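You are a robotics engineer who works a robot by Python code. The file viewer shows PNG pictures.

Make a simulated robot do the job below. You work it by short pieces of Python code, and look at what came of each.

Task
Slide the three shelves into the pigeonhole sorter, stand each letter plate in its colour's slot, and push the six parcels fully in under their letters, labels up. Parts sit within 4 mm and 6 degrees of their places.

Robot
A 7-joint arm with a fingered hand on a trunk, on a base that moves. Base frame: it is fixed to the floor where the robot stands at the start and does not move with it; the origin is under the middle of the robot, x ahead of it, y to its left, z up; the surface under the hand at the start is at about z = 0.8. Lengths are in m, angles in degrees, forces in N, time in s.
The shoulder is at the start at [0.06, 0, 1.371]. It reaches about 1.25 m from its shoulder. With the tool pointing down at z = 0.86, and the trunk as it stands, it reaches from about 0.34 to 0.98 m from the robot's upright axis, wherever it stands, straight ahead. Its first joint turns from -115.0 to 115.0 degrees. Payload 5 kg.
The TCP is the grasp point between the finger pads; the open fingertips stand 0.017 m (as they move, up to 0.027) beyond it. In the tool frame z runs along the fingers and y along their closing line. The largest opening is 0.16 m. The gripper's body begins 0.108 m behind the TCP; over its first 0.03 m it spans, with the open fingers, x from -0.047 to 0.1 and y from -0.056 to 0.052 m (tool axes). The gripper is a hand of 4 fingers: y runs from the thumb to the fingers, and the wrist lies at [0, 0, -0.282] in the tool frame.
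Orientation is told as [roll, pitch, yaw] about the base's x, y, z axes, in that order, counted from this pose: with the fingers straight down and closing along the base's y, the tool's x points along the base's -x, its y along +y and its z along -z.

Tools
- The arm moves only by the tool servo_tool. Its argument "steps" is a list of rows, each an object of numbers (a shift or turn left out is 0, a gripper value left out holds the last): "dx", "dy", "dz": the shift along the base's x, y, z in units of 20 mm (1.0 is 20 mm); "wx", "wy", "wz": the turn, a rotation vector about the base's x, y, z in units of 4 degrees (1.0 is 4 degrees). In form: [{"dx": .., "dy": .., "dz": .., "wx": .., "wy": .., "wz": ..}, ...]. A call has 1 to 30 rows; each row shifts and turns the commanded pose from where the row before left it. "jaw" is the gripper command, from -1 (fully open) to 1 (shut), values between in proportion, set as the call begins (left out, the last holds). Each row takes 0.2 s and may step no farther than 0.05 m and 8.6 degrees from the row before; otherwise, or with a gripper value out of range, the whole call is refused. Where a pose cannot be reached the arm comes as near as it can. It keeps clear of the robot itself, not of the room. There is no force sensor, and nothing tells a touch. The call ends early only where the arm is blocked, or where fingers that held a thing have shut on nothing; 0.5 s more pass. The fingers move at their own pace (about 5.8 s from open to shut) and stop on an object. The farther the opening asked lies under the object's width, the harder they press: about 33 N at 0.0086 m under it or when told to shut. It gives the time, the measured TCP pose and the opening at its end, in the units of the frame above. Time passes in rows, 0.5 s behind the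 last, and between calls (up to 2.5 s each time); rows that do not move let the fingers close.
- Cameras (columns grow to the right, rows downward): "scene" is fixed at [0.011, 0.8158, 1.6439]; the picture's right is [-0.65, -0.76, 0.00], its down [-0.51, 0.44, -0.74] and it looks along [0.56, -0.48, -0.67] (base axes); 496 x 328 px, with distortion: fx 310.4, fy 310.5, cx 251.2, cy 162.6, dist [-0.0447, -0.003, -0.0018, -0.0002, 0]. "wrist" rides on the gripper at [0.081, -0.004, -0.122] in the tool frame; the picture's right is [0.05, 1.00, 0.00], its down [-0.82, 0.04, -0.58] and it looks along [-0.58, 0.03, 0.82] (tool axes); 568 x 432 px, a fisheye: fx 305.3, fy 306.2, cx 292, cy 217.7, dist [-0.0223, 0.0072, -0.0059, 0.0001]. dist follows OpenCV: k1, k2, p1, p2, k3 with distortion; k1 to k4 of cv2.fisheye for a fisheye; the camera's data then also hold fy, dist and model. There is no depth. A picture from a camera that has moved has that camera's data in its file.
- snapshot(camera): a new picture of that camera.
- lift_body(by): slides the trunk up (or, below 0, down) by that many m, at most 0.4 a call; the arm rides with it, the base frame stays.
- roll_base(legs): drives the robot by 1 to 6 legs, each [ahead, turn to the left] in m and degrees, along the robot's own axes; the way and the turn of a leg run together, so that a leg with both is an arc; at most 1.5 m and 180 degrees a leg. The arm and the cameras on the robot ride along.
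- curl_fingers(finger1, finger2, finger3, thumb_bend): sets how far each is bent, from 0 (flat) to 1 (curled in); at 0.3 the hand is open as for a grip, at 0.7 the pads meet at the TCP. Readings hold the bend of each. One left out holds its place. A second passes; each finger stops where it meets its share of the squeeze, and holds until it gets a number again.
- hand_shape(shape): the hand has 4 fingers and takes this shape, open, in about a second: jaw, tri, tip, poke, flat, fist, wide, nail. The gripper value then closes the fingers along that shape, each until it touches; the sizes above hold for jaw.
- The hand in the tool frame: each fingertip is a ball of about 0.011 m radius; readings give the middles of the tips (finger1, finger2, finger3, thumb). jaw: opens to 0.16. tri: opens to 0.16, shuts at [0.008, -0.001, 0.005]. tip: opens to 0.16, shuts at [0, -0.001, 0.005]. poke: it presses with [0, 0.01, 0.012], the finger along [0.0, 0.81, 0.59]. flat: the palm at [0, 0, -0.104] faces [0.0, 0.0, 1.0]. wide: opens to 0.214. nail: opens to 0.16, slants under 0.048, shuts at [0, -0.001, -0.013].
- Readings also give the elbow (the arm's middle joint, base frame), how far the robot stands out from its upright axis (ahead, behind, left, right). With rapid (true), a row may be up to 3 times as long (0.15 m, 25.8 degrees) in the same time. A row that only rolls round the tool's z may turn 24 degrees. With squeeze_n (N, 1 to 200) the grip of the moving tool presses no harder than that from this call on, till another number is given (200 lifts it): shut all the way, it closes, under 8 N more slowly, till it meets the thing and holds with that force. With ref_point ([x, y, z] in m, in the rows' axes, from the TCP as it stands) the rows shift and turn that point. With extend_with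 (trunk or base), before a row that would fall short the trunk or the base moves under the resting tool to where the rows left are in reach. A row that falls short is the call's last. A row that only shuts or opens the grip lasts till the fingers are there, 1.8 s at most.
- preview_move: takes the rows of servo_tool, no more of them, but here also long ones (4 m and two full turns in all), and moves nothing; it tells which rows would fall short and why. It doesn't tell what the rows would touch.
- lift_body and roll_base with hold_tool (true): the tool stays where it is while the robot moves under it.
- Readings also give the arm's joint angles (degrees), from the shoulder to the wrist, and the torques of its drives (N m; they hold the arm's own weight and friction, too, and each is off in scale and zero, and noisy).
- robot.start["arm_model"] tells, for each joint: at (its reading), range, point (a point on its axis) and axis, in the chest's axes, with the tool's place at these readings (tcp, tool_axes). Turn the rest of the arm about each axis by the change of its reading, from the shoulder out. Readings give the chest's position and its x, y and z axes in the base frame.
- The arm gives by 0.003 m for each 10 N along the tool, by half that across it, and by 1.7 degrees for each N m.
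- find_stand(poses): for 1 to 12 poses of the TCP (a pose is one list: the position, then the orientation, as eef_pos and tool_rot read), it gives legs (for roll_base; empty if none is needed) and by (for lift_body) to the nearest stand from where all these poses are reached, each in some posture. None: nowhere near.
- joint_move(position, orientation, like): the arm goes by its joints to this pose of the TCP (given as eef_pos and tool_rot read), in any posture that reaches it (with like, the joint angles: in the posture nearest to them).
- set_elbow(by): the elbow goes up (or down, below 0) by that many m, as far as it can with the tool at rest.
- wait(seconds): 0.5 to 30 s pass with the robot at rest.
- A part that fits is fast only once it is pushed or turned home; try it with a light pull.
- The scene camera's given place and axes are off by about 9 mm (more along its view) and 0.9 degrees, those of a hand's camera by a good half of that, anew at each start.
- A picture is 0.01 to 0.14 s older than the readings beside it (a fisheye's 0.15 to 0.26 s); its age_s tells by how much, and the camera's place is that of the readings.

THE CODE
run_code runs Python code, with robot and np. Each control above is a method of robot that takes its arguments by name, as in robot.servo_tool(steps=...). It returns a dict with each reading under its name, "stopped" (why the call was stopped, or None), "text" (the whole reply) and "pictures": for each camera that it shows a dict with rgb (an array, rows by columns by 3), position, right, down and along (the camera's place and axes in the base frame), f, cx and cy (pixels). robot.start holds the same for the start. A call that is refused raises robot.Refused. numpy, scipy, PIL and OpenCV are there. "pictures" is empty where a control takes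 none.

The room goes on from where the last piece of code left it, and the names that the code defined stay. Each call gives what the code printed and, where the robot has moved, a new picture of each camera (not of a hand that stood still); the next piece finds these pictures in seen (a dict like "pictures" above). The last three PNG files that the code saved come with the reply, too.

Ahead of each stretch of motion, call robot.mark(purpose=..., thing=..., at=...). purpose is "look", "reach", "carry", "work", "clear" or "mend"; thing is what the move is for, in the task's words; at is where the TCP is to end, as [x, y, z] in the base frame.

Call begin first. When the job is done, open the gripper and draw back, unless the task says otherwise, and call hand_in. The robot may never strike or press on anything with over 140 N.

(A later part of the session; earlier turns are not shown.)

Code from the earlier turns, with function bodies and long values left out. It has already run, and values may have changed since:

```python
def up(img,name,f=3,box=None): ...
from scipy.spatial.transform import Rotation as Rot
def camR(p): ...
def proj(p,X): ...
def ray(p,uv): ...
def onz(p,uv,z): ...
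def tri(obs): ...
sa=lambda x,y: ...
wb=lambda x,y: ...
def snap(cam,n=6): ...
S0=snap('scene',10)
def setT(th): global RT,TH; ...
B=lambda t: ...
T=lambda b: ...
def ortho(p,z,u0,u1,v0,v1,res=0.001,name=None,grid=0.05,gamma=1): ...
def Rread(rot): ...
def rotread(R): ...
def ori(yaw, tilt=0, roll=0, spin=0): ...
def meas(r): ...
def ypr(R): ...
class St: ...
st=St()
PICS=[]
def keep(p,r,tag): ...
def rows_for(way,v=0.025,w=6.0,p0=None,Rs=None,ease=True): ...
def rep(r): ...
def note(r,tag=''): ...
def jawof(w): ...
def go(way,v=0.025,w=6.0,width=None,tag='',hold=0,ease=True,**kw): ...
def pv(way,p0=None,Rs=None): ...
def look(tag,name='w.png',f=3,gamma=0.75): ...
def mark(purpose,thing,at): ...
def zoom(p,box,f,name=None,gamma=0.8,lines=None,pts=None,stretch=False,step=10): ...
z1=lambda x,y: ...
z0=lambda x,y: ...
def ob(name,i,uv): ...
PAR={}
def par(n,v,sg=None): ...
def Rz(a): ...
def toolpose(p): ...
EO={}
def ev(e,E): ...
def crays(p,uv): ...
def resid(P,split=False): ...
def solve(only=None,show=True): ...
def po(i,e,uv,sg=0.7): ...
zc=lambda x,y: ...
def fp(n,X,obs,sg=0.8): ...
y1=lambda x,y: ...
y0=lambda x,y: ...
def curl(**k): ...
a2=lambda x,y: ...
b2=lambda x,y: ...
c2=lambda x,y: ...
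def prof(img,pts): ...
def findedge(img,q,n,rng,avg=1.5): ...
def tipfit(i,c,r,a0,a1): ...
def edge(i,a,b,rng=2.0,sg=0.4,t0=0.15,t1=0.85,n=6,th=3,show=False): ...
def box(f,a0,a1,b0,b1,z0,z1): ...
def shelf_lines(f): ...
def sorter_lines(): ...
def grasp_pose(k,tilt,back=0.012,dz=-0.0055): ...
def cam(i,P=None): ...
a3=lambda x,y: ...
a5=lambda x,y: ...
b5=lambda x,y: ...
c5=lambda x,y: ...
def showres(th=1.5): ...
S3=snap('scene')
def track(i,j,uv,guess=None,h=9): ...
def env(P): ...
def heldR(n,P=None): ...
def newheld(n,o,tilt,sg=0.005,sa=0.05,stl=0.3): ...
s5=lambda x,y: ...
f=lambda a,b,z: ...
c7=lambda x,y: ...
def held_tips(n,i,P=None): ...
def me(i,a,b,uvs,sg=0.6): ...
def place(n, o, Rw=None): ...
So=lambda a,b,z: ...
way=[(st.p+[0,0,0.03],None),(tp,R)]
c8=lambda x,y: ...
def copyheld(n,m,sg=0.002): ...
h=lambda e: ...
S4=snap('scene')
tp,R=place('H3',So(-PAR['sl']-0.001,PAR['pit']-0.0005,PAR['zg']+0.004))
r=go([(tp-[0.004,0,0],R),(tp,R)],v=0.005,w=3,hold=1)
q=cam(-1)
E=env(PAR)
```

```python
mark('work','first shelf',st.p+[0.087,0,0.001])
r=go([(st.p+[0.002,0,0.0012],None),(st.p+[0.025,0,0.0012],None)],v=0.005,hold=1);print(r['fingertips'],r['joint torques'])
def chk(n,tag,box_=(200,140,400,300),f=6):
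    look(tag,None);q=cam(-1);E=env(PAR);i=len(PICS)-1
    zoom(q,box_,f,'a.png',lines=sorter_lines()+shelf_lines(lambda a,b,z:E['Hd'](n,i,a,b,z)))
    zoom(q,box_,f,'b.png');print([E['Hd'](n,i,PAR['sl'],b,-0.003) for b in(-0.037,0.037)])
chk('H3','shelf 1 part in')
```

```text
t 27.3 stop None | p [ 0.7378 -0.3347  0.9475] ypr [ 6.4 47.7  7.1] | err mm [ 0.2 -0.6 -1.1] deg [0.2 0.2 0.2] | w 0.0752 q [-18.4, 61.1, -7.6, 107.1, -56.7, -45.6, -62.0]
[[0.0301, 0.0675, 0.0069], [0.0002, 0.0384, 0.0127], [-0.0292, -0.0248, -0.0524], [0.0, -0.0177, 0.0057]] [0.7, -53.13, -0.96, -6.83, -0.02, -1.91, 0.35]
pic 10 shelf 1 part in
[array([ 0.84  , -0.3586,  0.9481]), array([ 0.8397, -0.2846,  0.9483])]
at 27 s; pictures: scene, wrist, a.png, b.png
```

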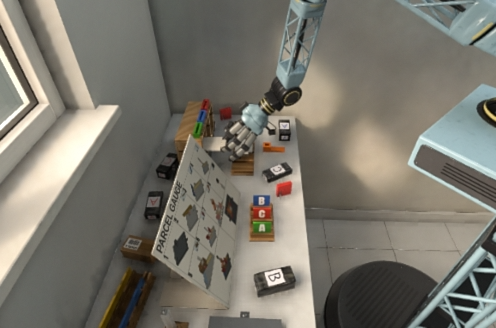

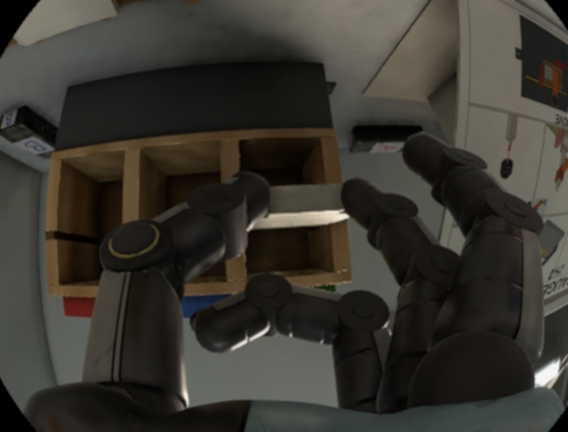

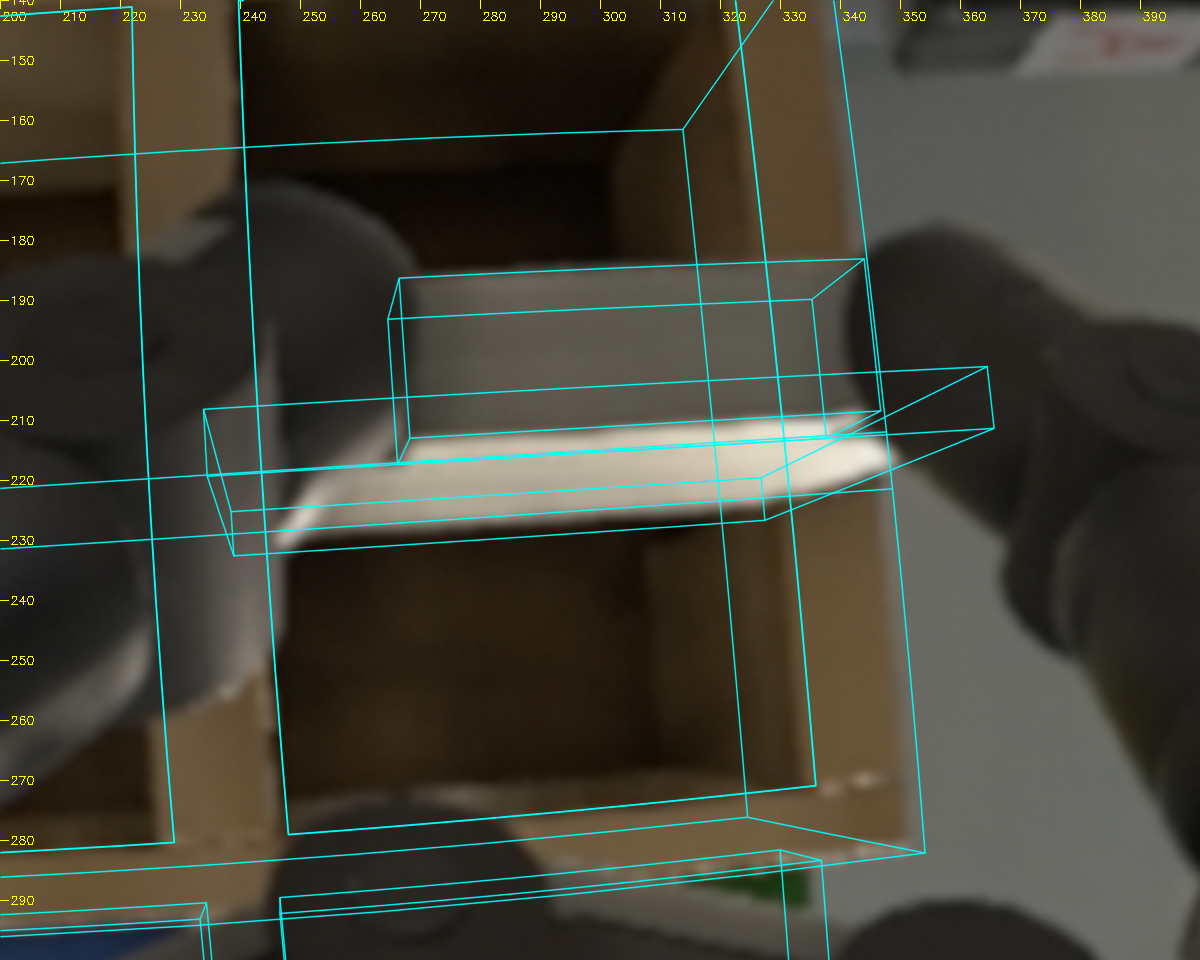

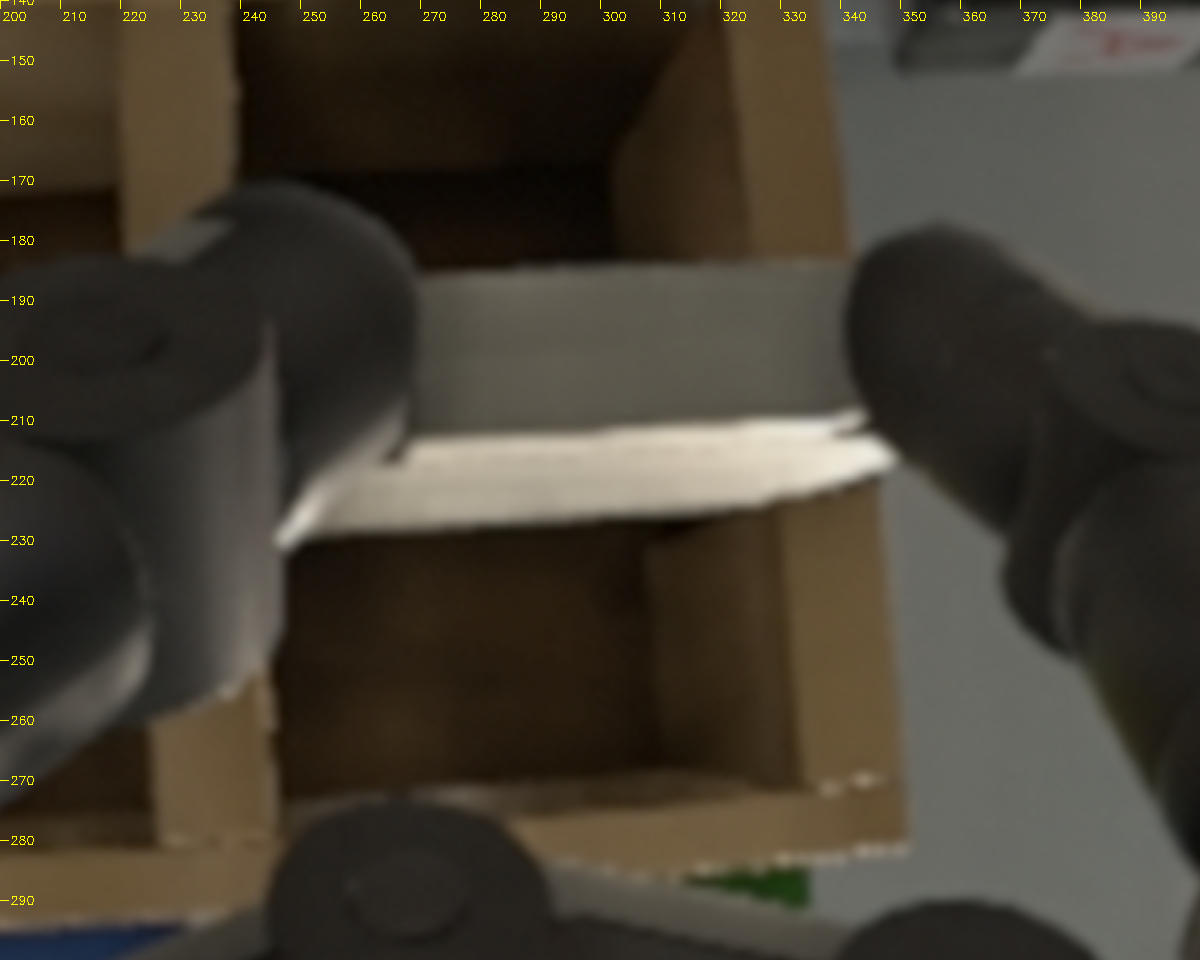

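```python
r=go([(st.p+[0.01,-0.0008,-0.0008],None),(st.p+[0.064,-0.0008,-0.0008],None)],v=0.008,hold=1);print(r['fingertips'],r['joint torques'])
chk('H3','shelf 1 home',(170,100,430,320),5)
S4=snap('scene');zoom(cam(S4),(185,115,265,175),12,'s.png');
```

```text
t 29.8 stop None | p [ 0.7946 -0.3356  0.9447] ypr [ 6.  47.4  7.2] | err mm [-7.1 -0.6 -3.1] deg [ 0.3  0.5 -0.3] | w 0.0735 q [-19.8, 63.1, -6.0, 99.3, -59.2, -40.4, -55.5]
[[0.0301, 0.0675, 0.0069], [-0.0002, 0.0412, 0.0119], [-0.0292, -0.0248, -0.0524], [0.0, -0.0164, 0.0053]] [-2.62, -65.14, 2.93, -18.91, 1.74, -3.66, 0.19]
pic 11 shelf 1 home
[array([ 0.8971, -0.359 ,  0.9449]), array([ 0.8974, -0.2851,  0.9452])]
at 30 s; pictures: scene, wrist, a.png, b.png, s.png
```

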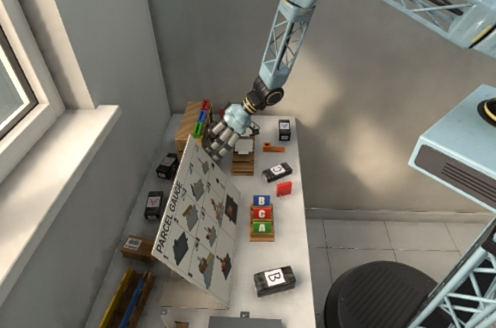

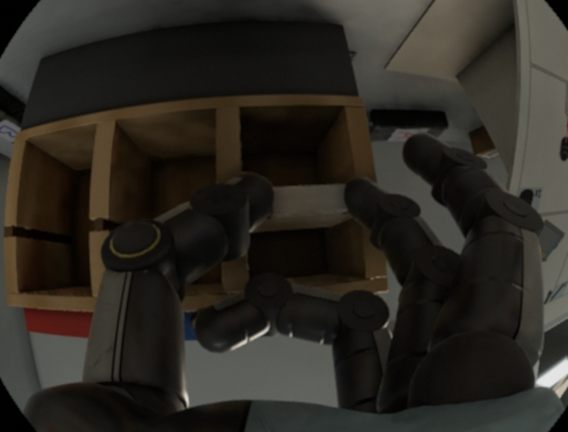

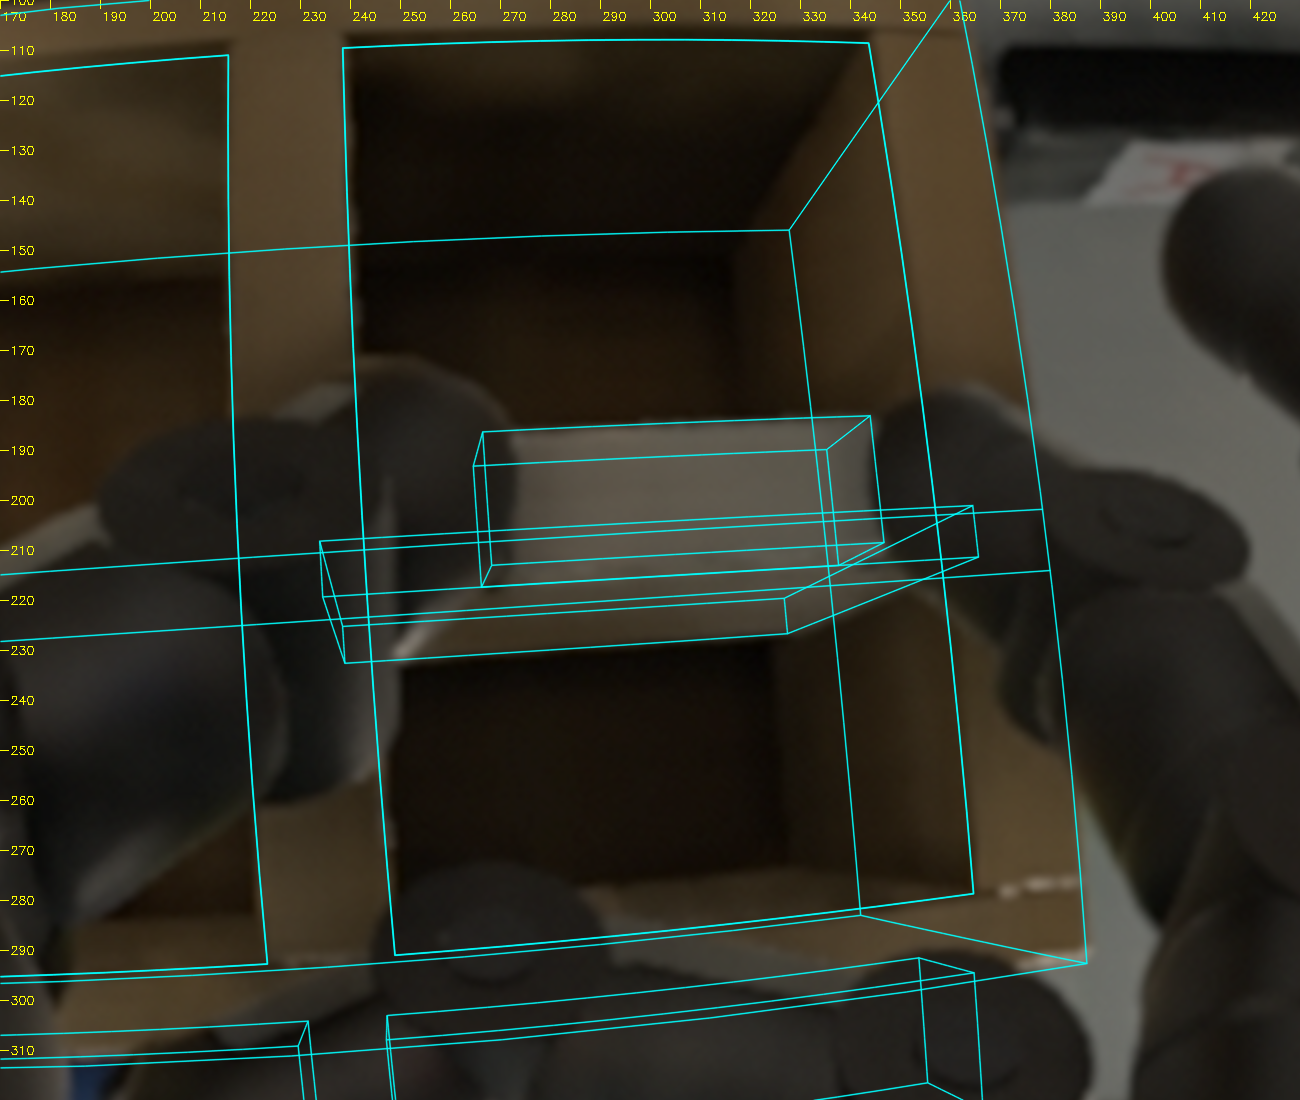

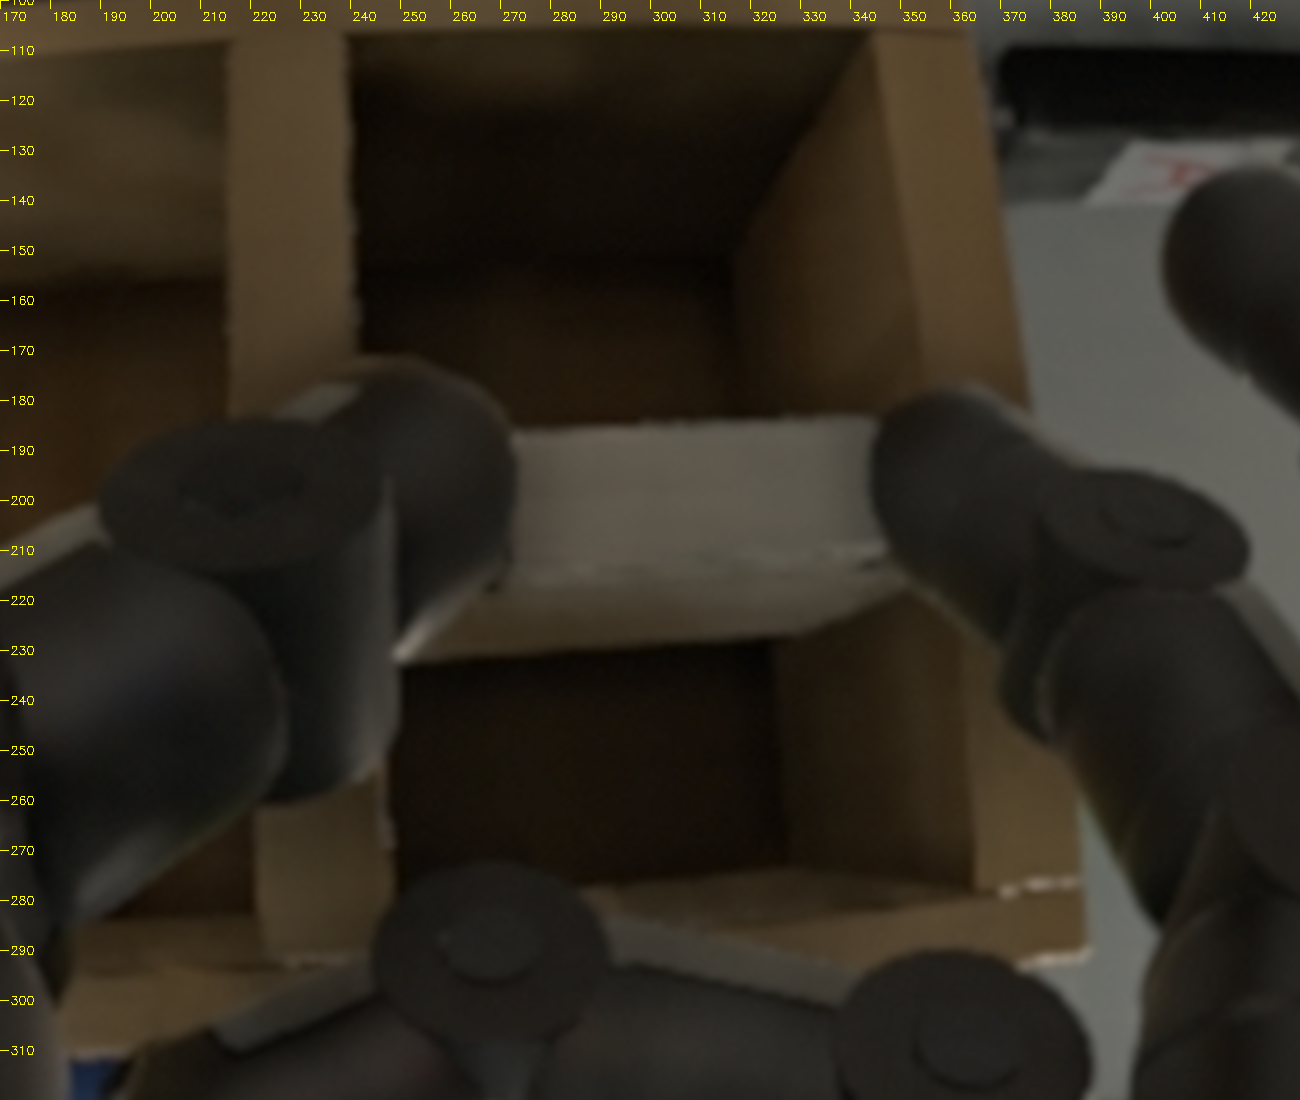

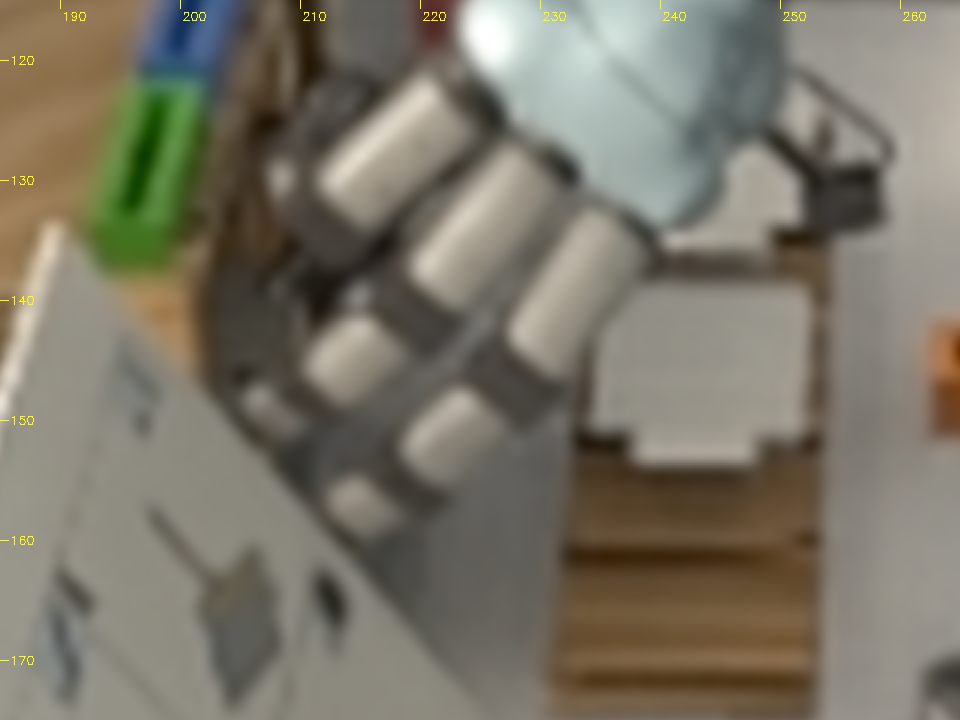

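```python
par('Di',0.083)
for i,a,b in [(5,'pit-0.025','pit+0.025'),(6,'pit-0.025','pit+0.025'),(8,'-pit-0.03','-pit'),(11,'pit-0.03','pit+0.03'),(11,'-0.02','0.01'),(10,'pit-0.005','pit+0.03'),(1,'-0.03','-0.022')]:
    edge(i,'So(Di,%s,z2)'%a,'So(Di,%s,z2)'%b,rng=4,th=1,show=True)
for i in (9,10,11):
    for a,b,t0,t1 in [('So(0,-W,z1)','So(0,W,z1)',.05,.95),('So(0,pit-0.03,z2)','So(0,pit+0.03,z2)',.05,.95),('So(0,-0.03,z2)','So(0,0.03,z2)',.05,.95),('So(0,pit/2+wt/2,z2)','So(0,pit/2+wt/2,zg)',.05,.3),('So(0,pit/2-wt/2,z2)','So(0,pit/2-wt/2,zg)',.05,.35),('So(0,-W+wt,z2)','So(0,-W+wt,z3)',.1,.5),('So(0,-pit/2+wt/2,z2)','So(0,-pit/2+wt/2,zg)',.1,.6),('So(0,-pit/2-wt/2,z2)','So(0,-pit/2-wt/2,zg)',.1,.6),('So(0,-W+wt,z3)','So(0,-pit,z3)',.1,.6),('So(0,W-wt,zg)','So(0,W-wt,z3)',.3,.8)]: edge(i,a,b,t0=t0,t1=t1,rng=3,th=2)
solve()
zoom(cam(11),(0,0,568,340),3,'a.png',0.5,lines=[(So(PAR['Di'],-.12,PAR['z2']),So(PAR['Di'],.12,PAR['z2']))],step=20);
```

```text
So(Di,pit-0.025,z2) So(Di,pit+0.025,z2) [-3.7 -0.3 -0.3 -0.2  0.   0.1]
So(Di,pit-0.025,z2) So(Di,pit+0.025,z2) [-0.1 -3.7  0.2  0.2  0.1 -0.1]
So(Di,-pit-0.03,z2) So(Di,-pit,z2) [-0.  -0.  -0.   0.1  0.1  0.1]
So(Di,pit-0.03,z2) So(Di,pit+0.03,z2) [-1.7  3.  -0.4 -3.2 -1.1]
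So(Di,-0.02,z2) So(Di,0.01,z2) [-3.7 -3.4 -3.7 -3.8 -3.6 -3.7]
So(Di,pit-0.005,z2) So(Di,pit+0.03,z2) [-0.3 -0.3 -0.5 -1.2 -0.6 -0.8]
So(Di,-0.03,z2) So(Di,-0.022,z2) [0.2 0.2 0.4 0.5 2.4 2.5]
rms 0.73 hx -0.0014±0.6; hrx 0.0041±1.4; cx 0.0028±6.8; crx 0.0074±5.6; hy 0.0043±0.5; hry 0.0019±1.9; cy 0.0003±6.6; cry -0.0034±5.8; hz -0.0021±0.7; hrz -0.0043±1.2; cz -0.0013±6.8; crz 0.0073±6.9; su 0.8161±0.6; sv -0.4012±0.5; sy 0.0014±2.6; z0 0.8057±1.0; z1 0.8721±0.7; z2 0.8803±0.7; zg 0.9462±0.7; z3 0.9872±0.7; z4 0.9971±0.7; pit 0.0802±0.2; wt 0.0142±0.1; D 0.0916±1.1; sl_u0 0.0069±0.5; sl_u1 0.0272±0.8; sl_w 0.0351±0.2; z5 1.0144±0.7; zs 0.8238±0.8; sw 0.0369±0.1; sl 0.0858±0.4; tw 0.0199±0.1; tl 0.0160±0.2; th 0.0132±0.2; gh 0.0075±0.3; sth 0.0060±0.3; s1u 0.6820±0.4; s1v -0.3090±0.5; s1y 0.0208±3.1; s2u 0.6848±0.6; s2v -0.4298±0.6; s2y 0.0193±4.5; s3u 0.6876±0.8; s3v -0.5491±0.9; s3y 0.0173±6.1; oh_u 0.5896±1.0; oh_v -0.4740±2.2; oh_z 0.8293±1.9; rc_u 0.6391±0.6; rc_v -0.3129±0.6; rc_z 0.8028±1.3; bb_u 0.6847±1.3; bb_v -0.2127±1.0; bb_z 0.7981±2.6; bt_u 0.8303±4.5; bt_v -0.2130±2.5; bt_z 1.0685±5.1; cl_u 0.5478±1.1; cl_v -0.3237±1.4; cl_z 0.8260±2.2; lag 0.0874±43.4; H1x -0.0128±0.9; H1y 0.0010±0.6; H1z 0.0191±1.7; H1t 1.0531±27.1; H1w -0.0131±29.9; H1r 0.0037±12.2; H2x -0.0145±1.0; H2y 0.0112±0.5; H2z 0.0119±1.3; H2t 0.7305±5.2; H2w -0.1126±17.4; H2r -0.1193±6.6; H3x -0.0133±1.0; H3y 0.0113±0.5; H3z 0.0119±1.5; H3t 0.8220±4.1; H3w -0.1096±21.3; H3r -0.1218±5.2; Di 0.0832±0.6
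at 30 s; pictures: a.png
```

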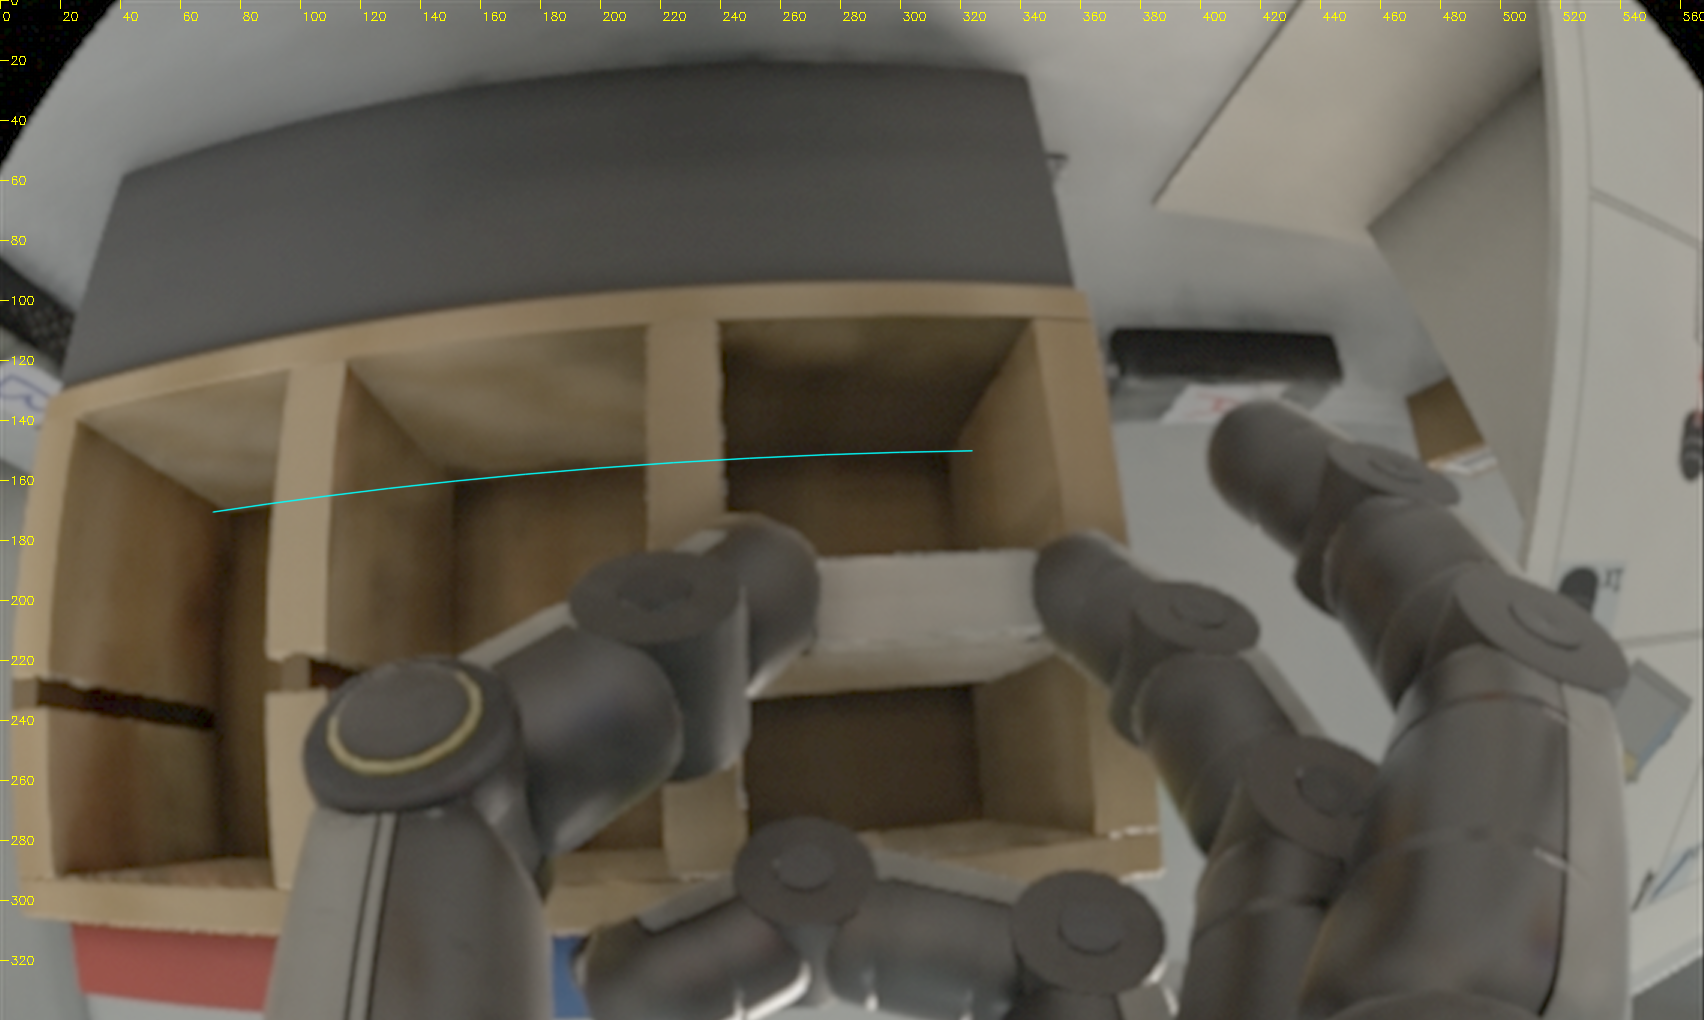

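```python
for k in [k for k in EO if k[0] in(11,1) and 'Di' in k[1]]: del EO[k]
home1=st.p.copy()
mark('work','first shelf',st.p+[-0.010,0,0])
r=go([(st.p+[-0.010,0,0],None)],v=0.005,hold=1);print(r['fingertips'],r['joint torques'])
chk('H3','shelf 1 pull',(170,100,430,320),5)
```

```text
t 30.9 stop None | p [ 0.7932 -0.3341  0.9464] ypr [ 6.3 47.7  7. ] | err mm [ 1.6  0.8 -1.4] deg [ 0.1  0.2 -0. ] | w 0.0748 q [-19.7, 62.9, -6.2, 100.0, -58.6, -41.2, -56.6]
[[0.0301, 0.0675, 0.0069], [0.0006, 0.0388, 0.0117], [-0.0292, -0.0248, -0.0524], [0.0001, -0.0168, 0.0051]] [1.04, -58.87, -0.77, -9.44, 0.47, -2.38, 0.3]
pic 12 shelf 1 pull
[array([ 0.896 , -0.3581,  0.9469]), array([ 0.896 , -0.2841,  0.9469])]
at 31 s; pictures: scene, wrist, a.png, b.png
```

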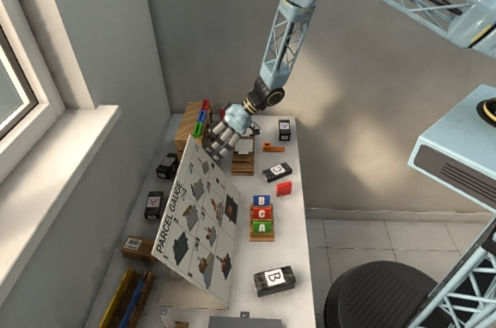

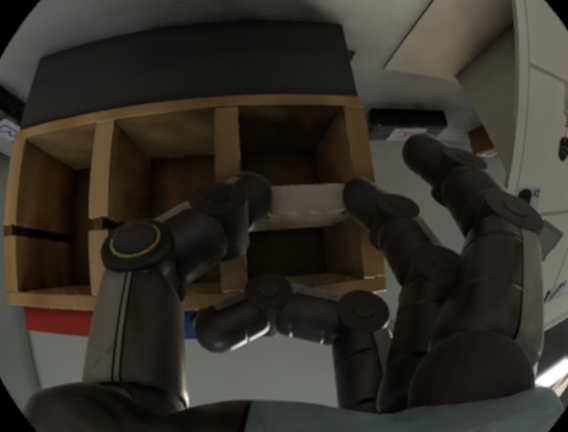

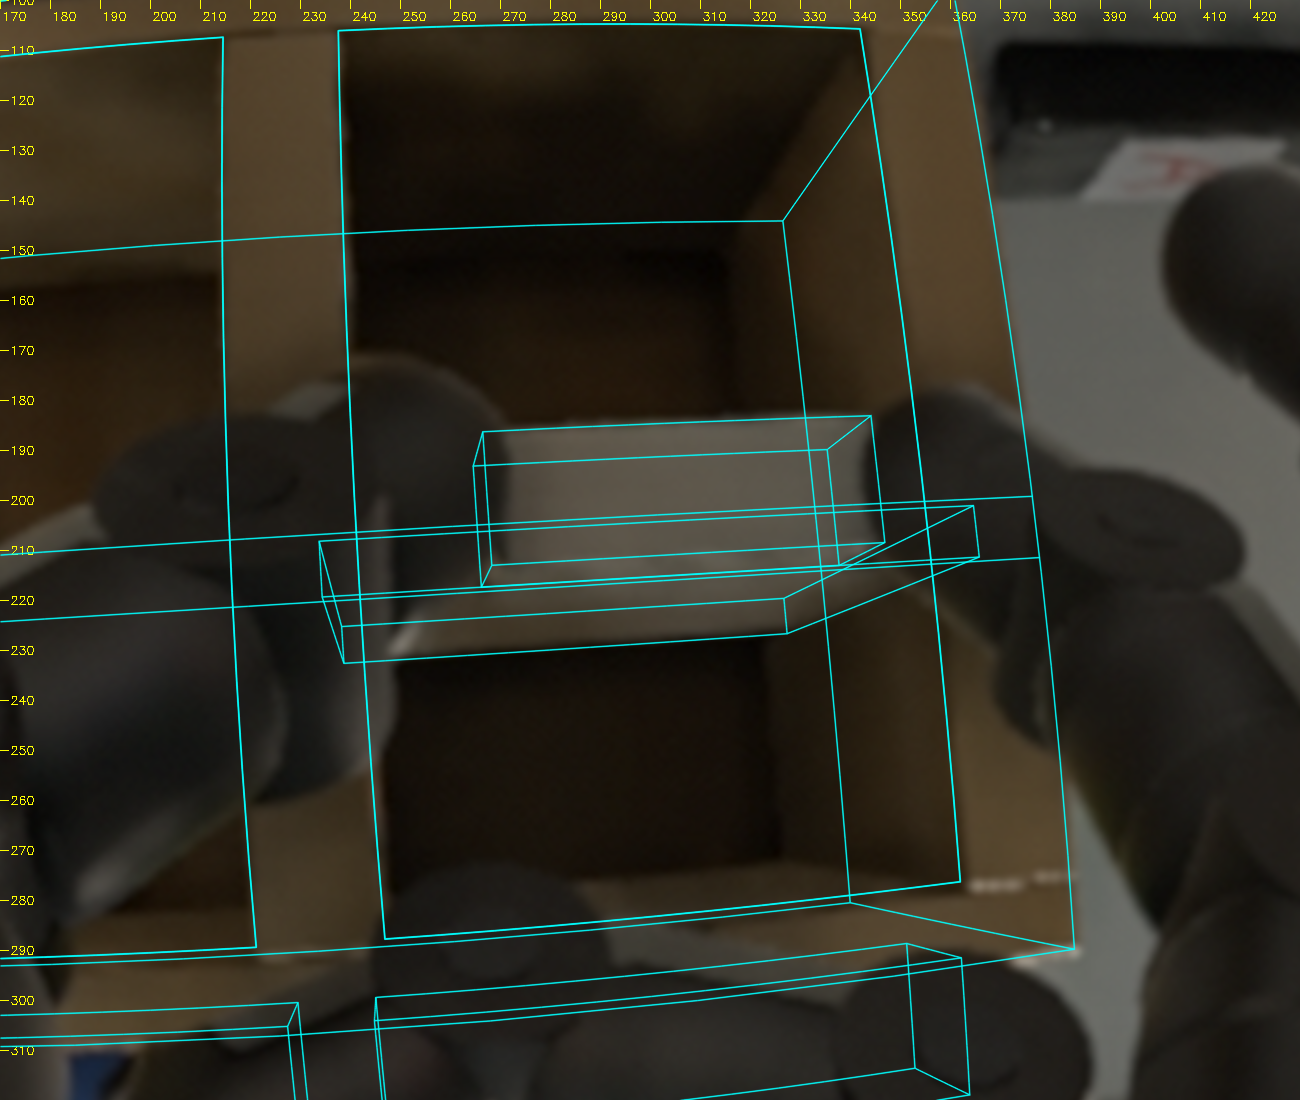

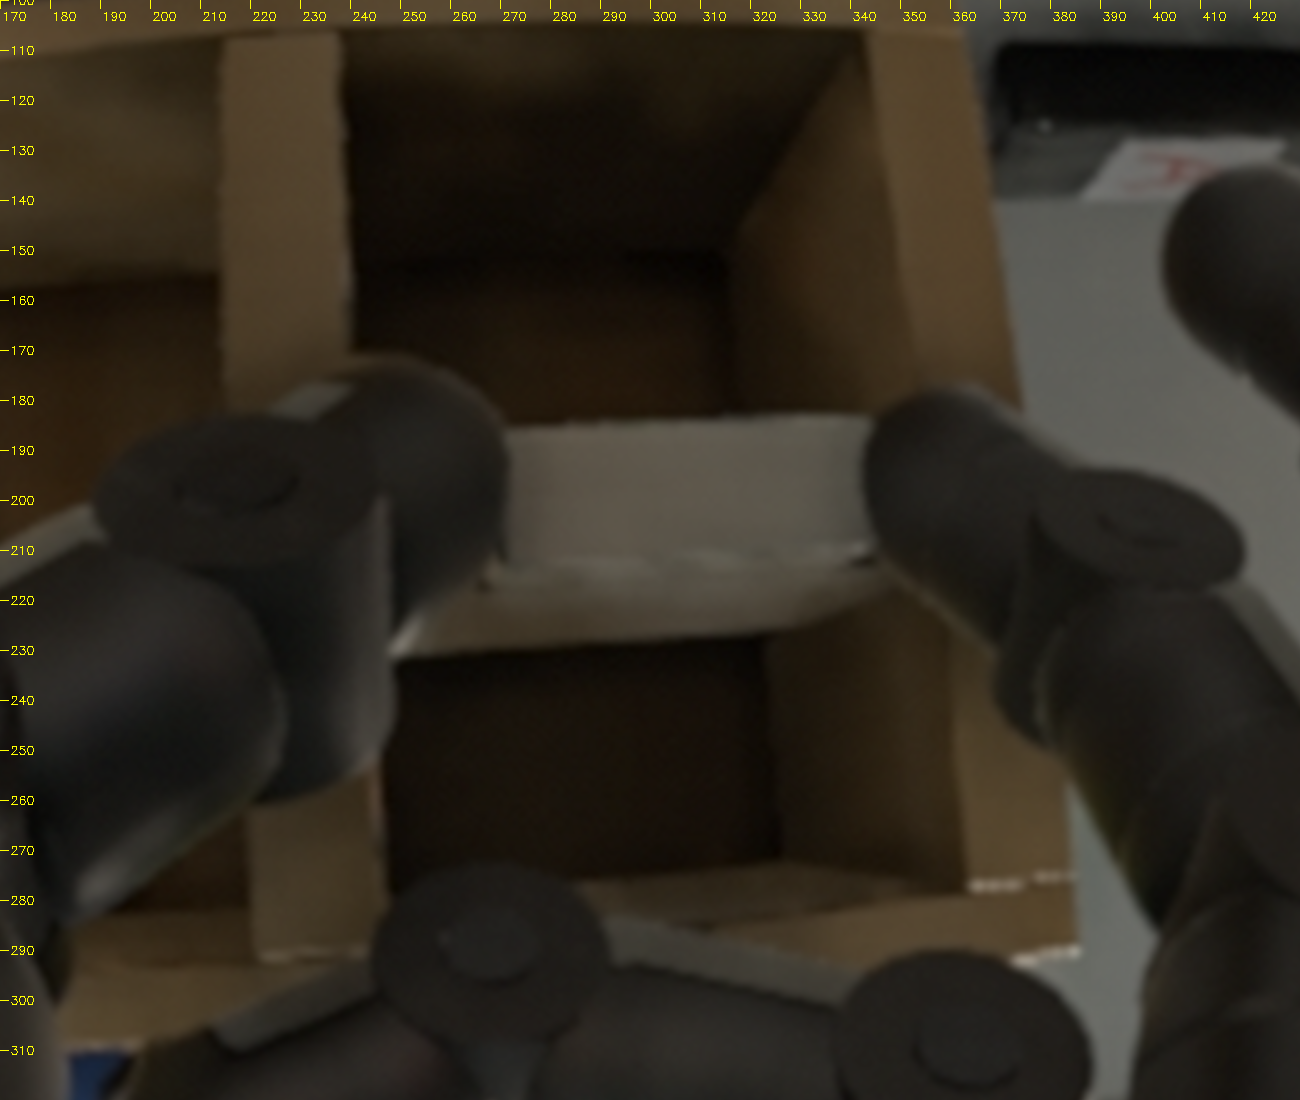

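```python
def toolpt(i,uv,x):
    q=cam(i);o=q['tR'].T@(T(q['position'])-q['tp']);d=q['tR'].T@T(ray(q,uv));return o+d*(x-o[0])/d[0]
for n,i,uv,x in [('f3 1.0 PIP',6,(362,311),-0.018),('f3 1.0 DIP',6,(268,290),-0.019),('f3 .82 DIP',2,(299,258),-0.019),('f1 .25 PIP',2,(516,210),0.042),('f1 .25 DIP',2,(495,166),0.041),('f1 .3 PIP',5,(513,209),0.042),('f1 .3 DIP',5,(486,162),0.041),('f1 .42 PIP',8,(513,209),.042),('f1 .42 DIP',8,(463,158),.041),('f1 0 PIP',1,(541,223),.042),('f1 0 DIP',1,(538,184),.041),('f2 .52 DIP',2,(418,212),.011),('f2 grip PIP',6,(432,263),.012),('f2 grip DIP',6,(381,204),.011),('th .3 MP',0,(89,256),.016),('th .3 IP',0,(101,198),.014),('th .52 MP',2,(87,256),.016),('th .52 IP',2,(158,201),.014),('th grip MP',6,(128,244),.016),('th grip IP',6,(198,195),.014)]:
    print(n,toolpt(i,uv,x))
def hand_pts(p,R,L): return [p+R@np.array(x) for x in L]
q=cam(6)
pts=[(0.081,0,-0.122),(0.1,0,-0.108),(0.1,0,-0.14),(0.05,0,-0.167),(0,0,-0.282),(0.047,0.052,-0.108),(-0.047,0.052,-0.108),(0.047,0.052,-0.167),(-0.047,0.052,-0.167),(0,0,-0.2)]
zoom(cam(S3),(200,30,310,175),8,'s.png',pts=hand_pts(q['tp'],q['tR'],pts))
q=cam(0);zoom(cam(S0),(190,0,300,140),8,'a.png',pts=hand_pts(q['tp'],q['tR'],pts));
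```

```text
f3 1.0 PIP [-0.018   0.0346 -0.0488]
f3 1.0 DIP [-0.019  -0.0045 -0.0374]
f3 .82 DIP [-0.019   0.0091 -0.0162]
f1 .25 PIP [ 0.042   0.0727 -0.0602]
f1 .25 DIP [ 0.041   0.0893 -0.0233]
f1 .3 PIP [ 0.042   0.0716 -0.0598]
f1 .3 DIP [ 0.041   0.0859 -0.0204]
f1 .42 PIP [ 0.042   0.0716 -0.0598]
f1 .42 DIP [ 0.041   0.0732 -0.0201]
f1 0 PIP [ 0.042   0.0802 -0.0667]
f1 0 DIP [ 0.041   0.1086 -0.035 ]
f2 .52 DIP [ 0.011   0.0611 -0.0168]
f2 grip PIP [ 0.012   0.0544 -0.0514]
f2 grip DIP [ 0.011   0.0442 -0.0119]
th .3 MP [ 0.016  -0.0655 -0.061 ]
th .3 IP [ 0.014  -0.0838 -0.0212]
th .52 MP [ 0.016  -0.0664 -0.0611]
th .52 IP [ 0.014  -0.0528 -0.0222]
th grip MP [ 0.016  -0.0526 -0.053 ]
th grip IP [ 0.014  -0.0361 -0.0164]
at 31 s; pictures: s.png, a.png
```

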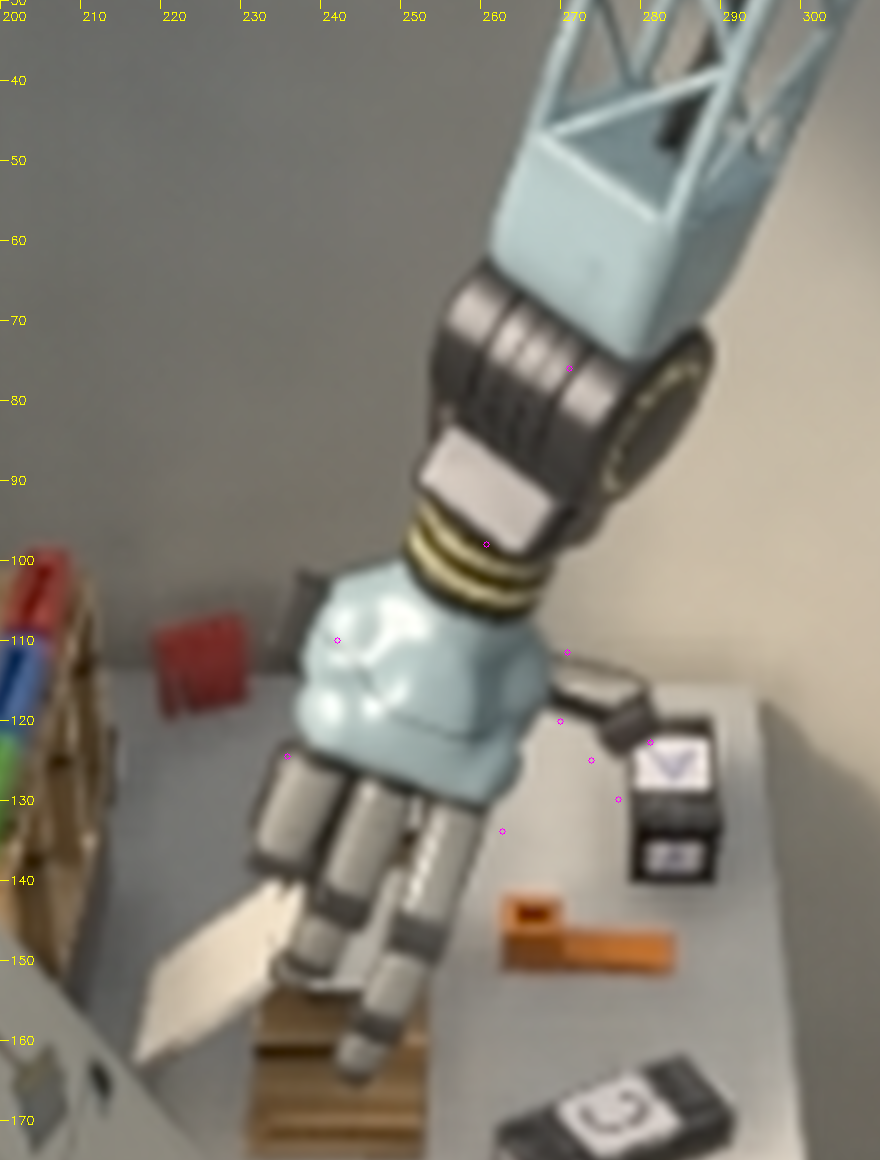

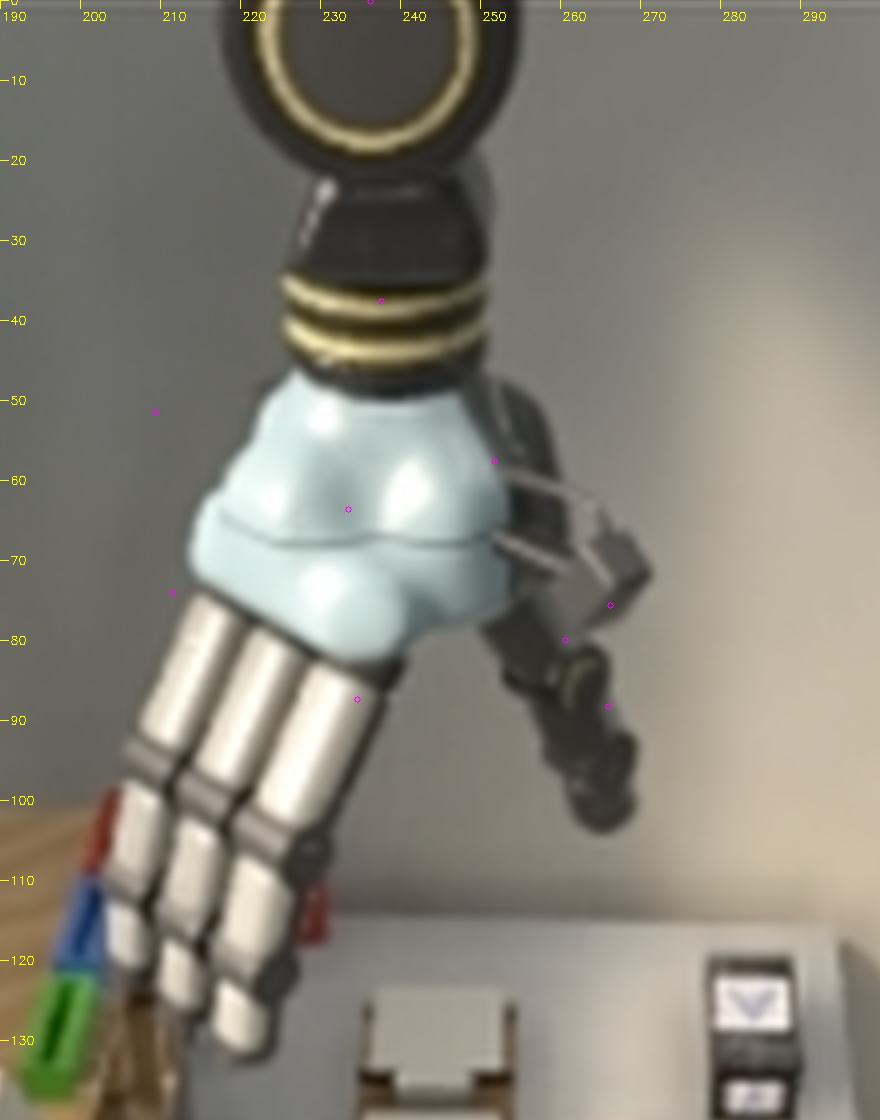

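```python
FT=np.array([[0,.080,-.067,.108,-.035,.125,-.015],[.1,.077,-.064,.101,-.03,.115,-.008],[.3,.0716,-.06,.086,-.02,.091,.006],[.42,.0716,-.06,.073,-.02,.0675,.007],[.52,.07,-.058,.061,-.017,.047,.006],[.6,.056,-.052,.045,-.013,.03,.009],[.7,.045,-.05,.03,-.013,.011,.006],[.82,.035,-.049,.009,-.016,-.0166,-.009],[1,.035,-.049,-.0045,-.037,-.025,-.052]])
TT=np.array([[.3,-.066,-.061,-.084,-.021,-.093,.004],[.52,-.066,-.061,-.053,-.022,-.049,.004],[.62,-.053,-.053,-.036,-.016,-.03,.007],[.7,-.05,-.052,-.025,-.018,-.013,.004]])
def hand(b):
    S=[];N=[]
    def chain(x,base,tab,bb,rad,n):
        v=[np.interp(bb,tab[:,0],tab[:,k]) for k in range(1,7)];P=[base,v[0:2],v[2:4],v[4:6]]
        for j in range(3):
            for t in np.linspace(0,1,5):
                y,z=np.array(P[j])*(1-t)+np.array(P[j+1])*t;S.append([x,y,z,rad[j]*(1-t)+rad[j+1]*t]);N.append('%s.%.1f'%(n,j+t))
    for x,bb,n in zip((.03,0,-.03),b,('f1','f2','f3')): chain(x,(.037,-.108),FT,bb,(.015,.0135,.012,.0105),n)
    chain(0,(-.04,-.11),TT,b[3],(.018,.017,.014,.012),'th')
    for x in(-.03,0,.03):
        for y in(-.036,0,.034):
            S.append([x,y,-.124,.02]);N.append('palm');S.append([x*.7,y*.7,-.155,.026]);N.append('palm')
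    for x,z in((.088,-.13),(.065,-.145)): S.append([x,0,z,.018]);N.append('cam')
    S+= [[0,0,-.19,.04],[0,0,-.23,.045],[0,0,-.282,.07]];N+=['neck','neck','wrist']
    return np.array(S),N
OB={}
def obox(n,c,size,yaw=0,R=None): OB[n]=(np.array(c,float),np.array(size)/2,Rz(np.radians(yaw)) if R is None else R)
def abox(n,u0,u1,v0,v1,z0,z1): obox(n,[(u0+u1)/2,(v0+v1)/2,(z0+z1)/2],[u1-u0,v1-v0,z1-z0])
abox('table',.447,1.05,-.72,1.0,.7,.799);abox('wallR',-1,1.2,-1,-.72,0,3);abox('wallB',1.048,1.3,-1,2,0,3)
abox('sorter',.816,.908,-.529,-.274,.79,.997);abox('slots',.823,.844,-.517,-.286,.99,1.0145)
abox('rack',.639,.73,-.64,-.312,.79,.804)
for k,v in enumerate([-.321,-.383,-.442,-.504,-.562,-.624]): abox('rail%d'%k,.639,.73,v-.0035,v+.0035,.8,.818)
ang=np.arctan2(.8303-.6847,1.0685-.798)
obox('board',[(.8303+.6847)/2+.002,-.003,(1.0685+.798)/2],[.005,.42,.308],R=Rot.from_euler('y',ang).as_matrix())
abox('orange',.51,.605,-.49,-.455,.79,.831);obox('red1',[.515,-.22,.825],[.06,.014,.055],22)
obox('C1',[.548,-.324,.812],[.105,.048,.028],33);abox('A1',.48,.53,-.645,-.53,.79,.84);abox('plates',.56,.64,-.165,-.005,.79,.87)
abox('tab1',.797,.816,-.341,-.301,.936,.95)
def clear(way,b,p0=None,Rs=None,held=None,skip=(),th=0.03):
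    S,N=hand(b)
    if held is not None: S=np.r_[S,np.c_[held,np.zeros(len(held))]];N=N+['held']*len(held)
    _,pp,RR=rows_for(way,0.006,2,p0,Rs,False);X=pp[:,None]+np.einsum('nij,sj->nsi',RR,S[:,:3]);out=[]
    for n,(c,h,R) in OB.items():
        if n in skip: continue
        q=np.abs((X-c)@R)-h;d=np.linalg.norm(np.maximum(q,0),axis=-1)+np.minimum(q.max(-1),0)-S[:,3]
        i,j=np.unravel_index(d.argmin(),d.shape)
        if d[i,j]<th: out.append((d[i,j],'%s-%s %.0f@%d%%'%(n,N[j],d[i,j]*1000,100*i/(len(pp)-1))))
    print('clear:',', '.join(x[1] for x in sorted(out)))
    return min([x[0] for x in out]+[th])
BIAS=np.array([-0.0005,0,0.001])
g,R=grasp_pose(2,33,0.011,-0.0045);print(g)
way=[(st.p+[-0.04,0,0.005],None),([0.70,-0.37,0.93],ori(-30,38)),(g+[-0.012,0.012,0.05],R),(g+[-0.002,0.004,0.02],R),(g,R)]
for b in([.42,.52,1,.54],[.13,.52,1,.54]): clear(way,b)
clear(way[2:],[.13,.52,1,.54],p0=np.array(way[1][0]),Rs=way[1][1])
pv(way)
```

```text
[ 0.6856 -0.4161  0.8235]
clear: table-f1.3.0 -8@100%, rack-th.3.0 4@100%, sorter-th.3.0 4@0%, tab1-f2.3.0 4@0%, rail2-th.3.0 7@100%, rail1-f1.3.0 10@93%, slots-f3.2.0 25@0%
clear: table-f1.3.0 3@100%, board-f1.3.0 3@0%, rack-th.3.0 4@100%, sorter-th.3.0 4@0%, tab1-f2.3.0 4@0%, rail2-th.3.0 7@100%, rail1-th.2.2 15@100%, slots-f3.2.0 25@0%
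clear: table-f1.3.0 3@100%, rack-th.3.0 4@100%, rail2-th.3.0 7@100%, sorter-f1.3.0 9@100%, rail1-th.2.2 15@100%
every row is in reach
fingertips at the last pose, as now bent (base frame): [[0.804, 0.275, 0.8], [0.805, 0.236, 0.813], [0.755, 0.195, 0.883], [0.765, 0.196, 0.818]]
at 31 s; pictures: scene, wrist
```

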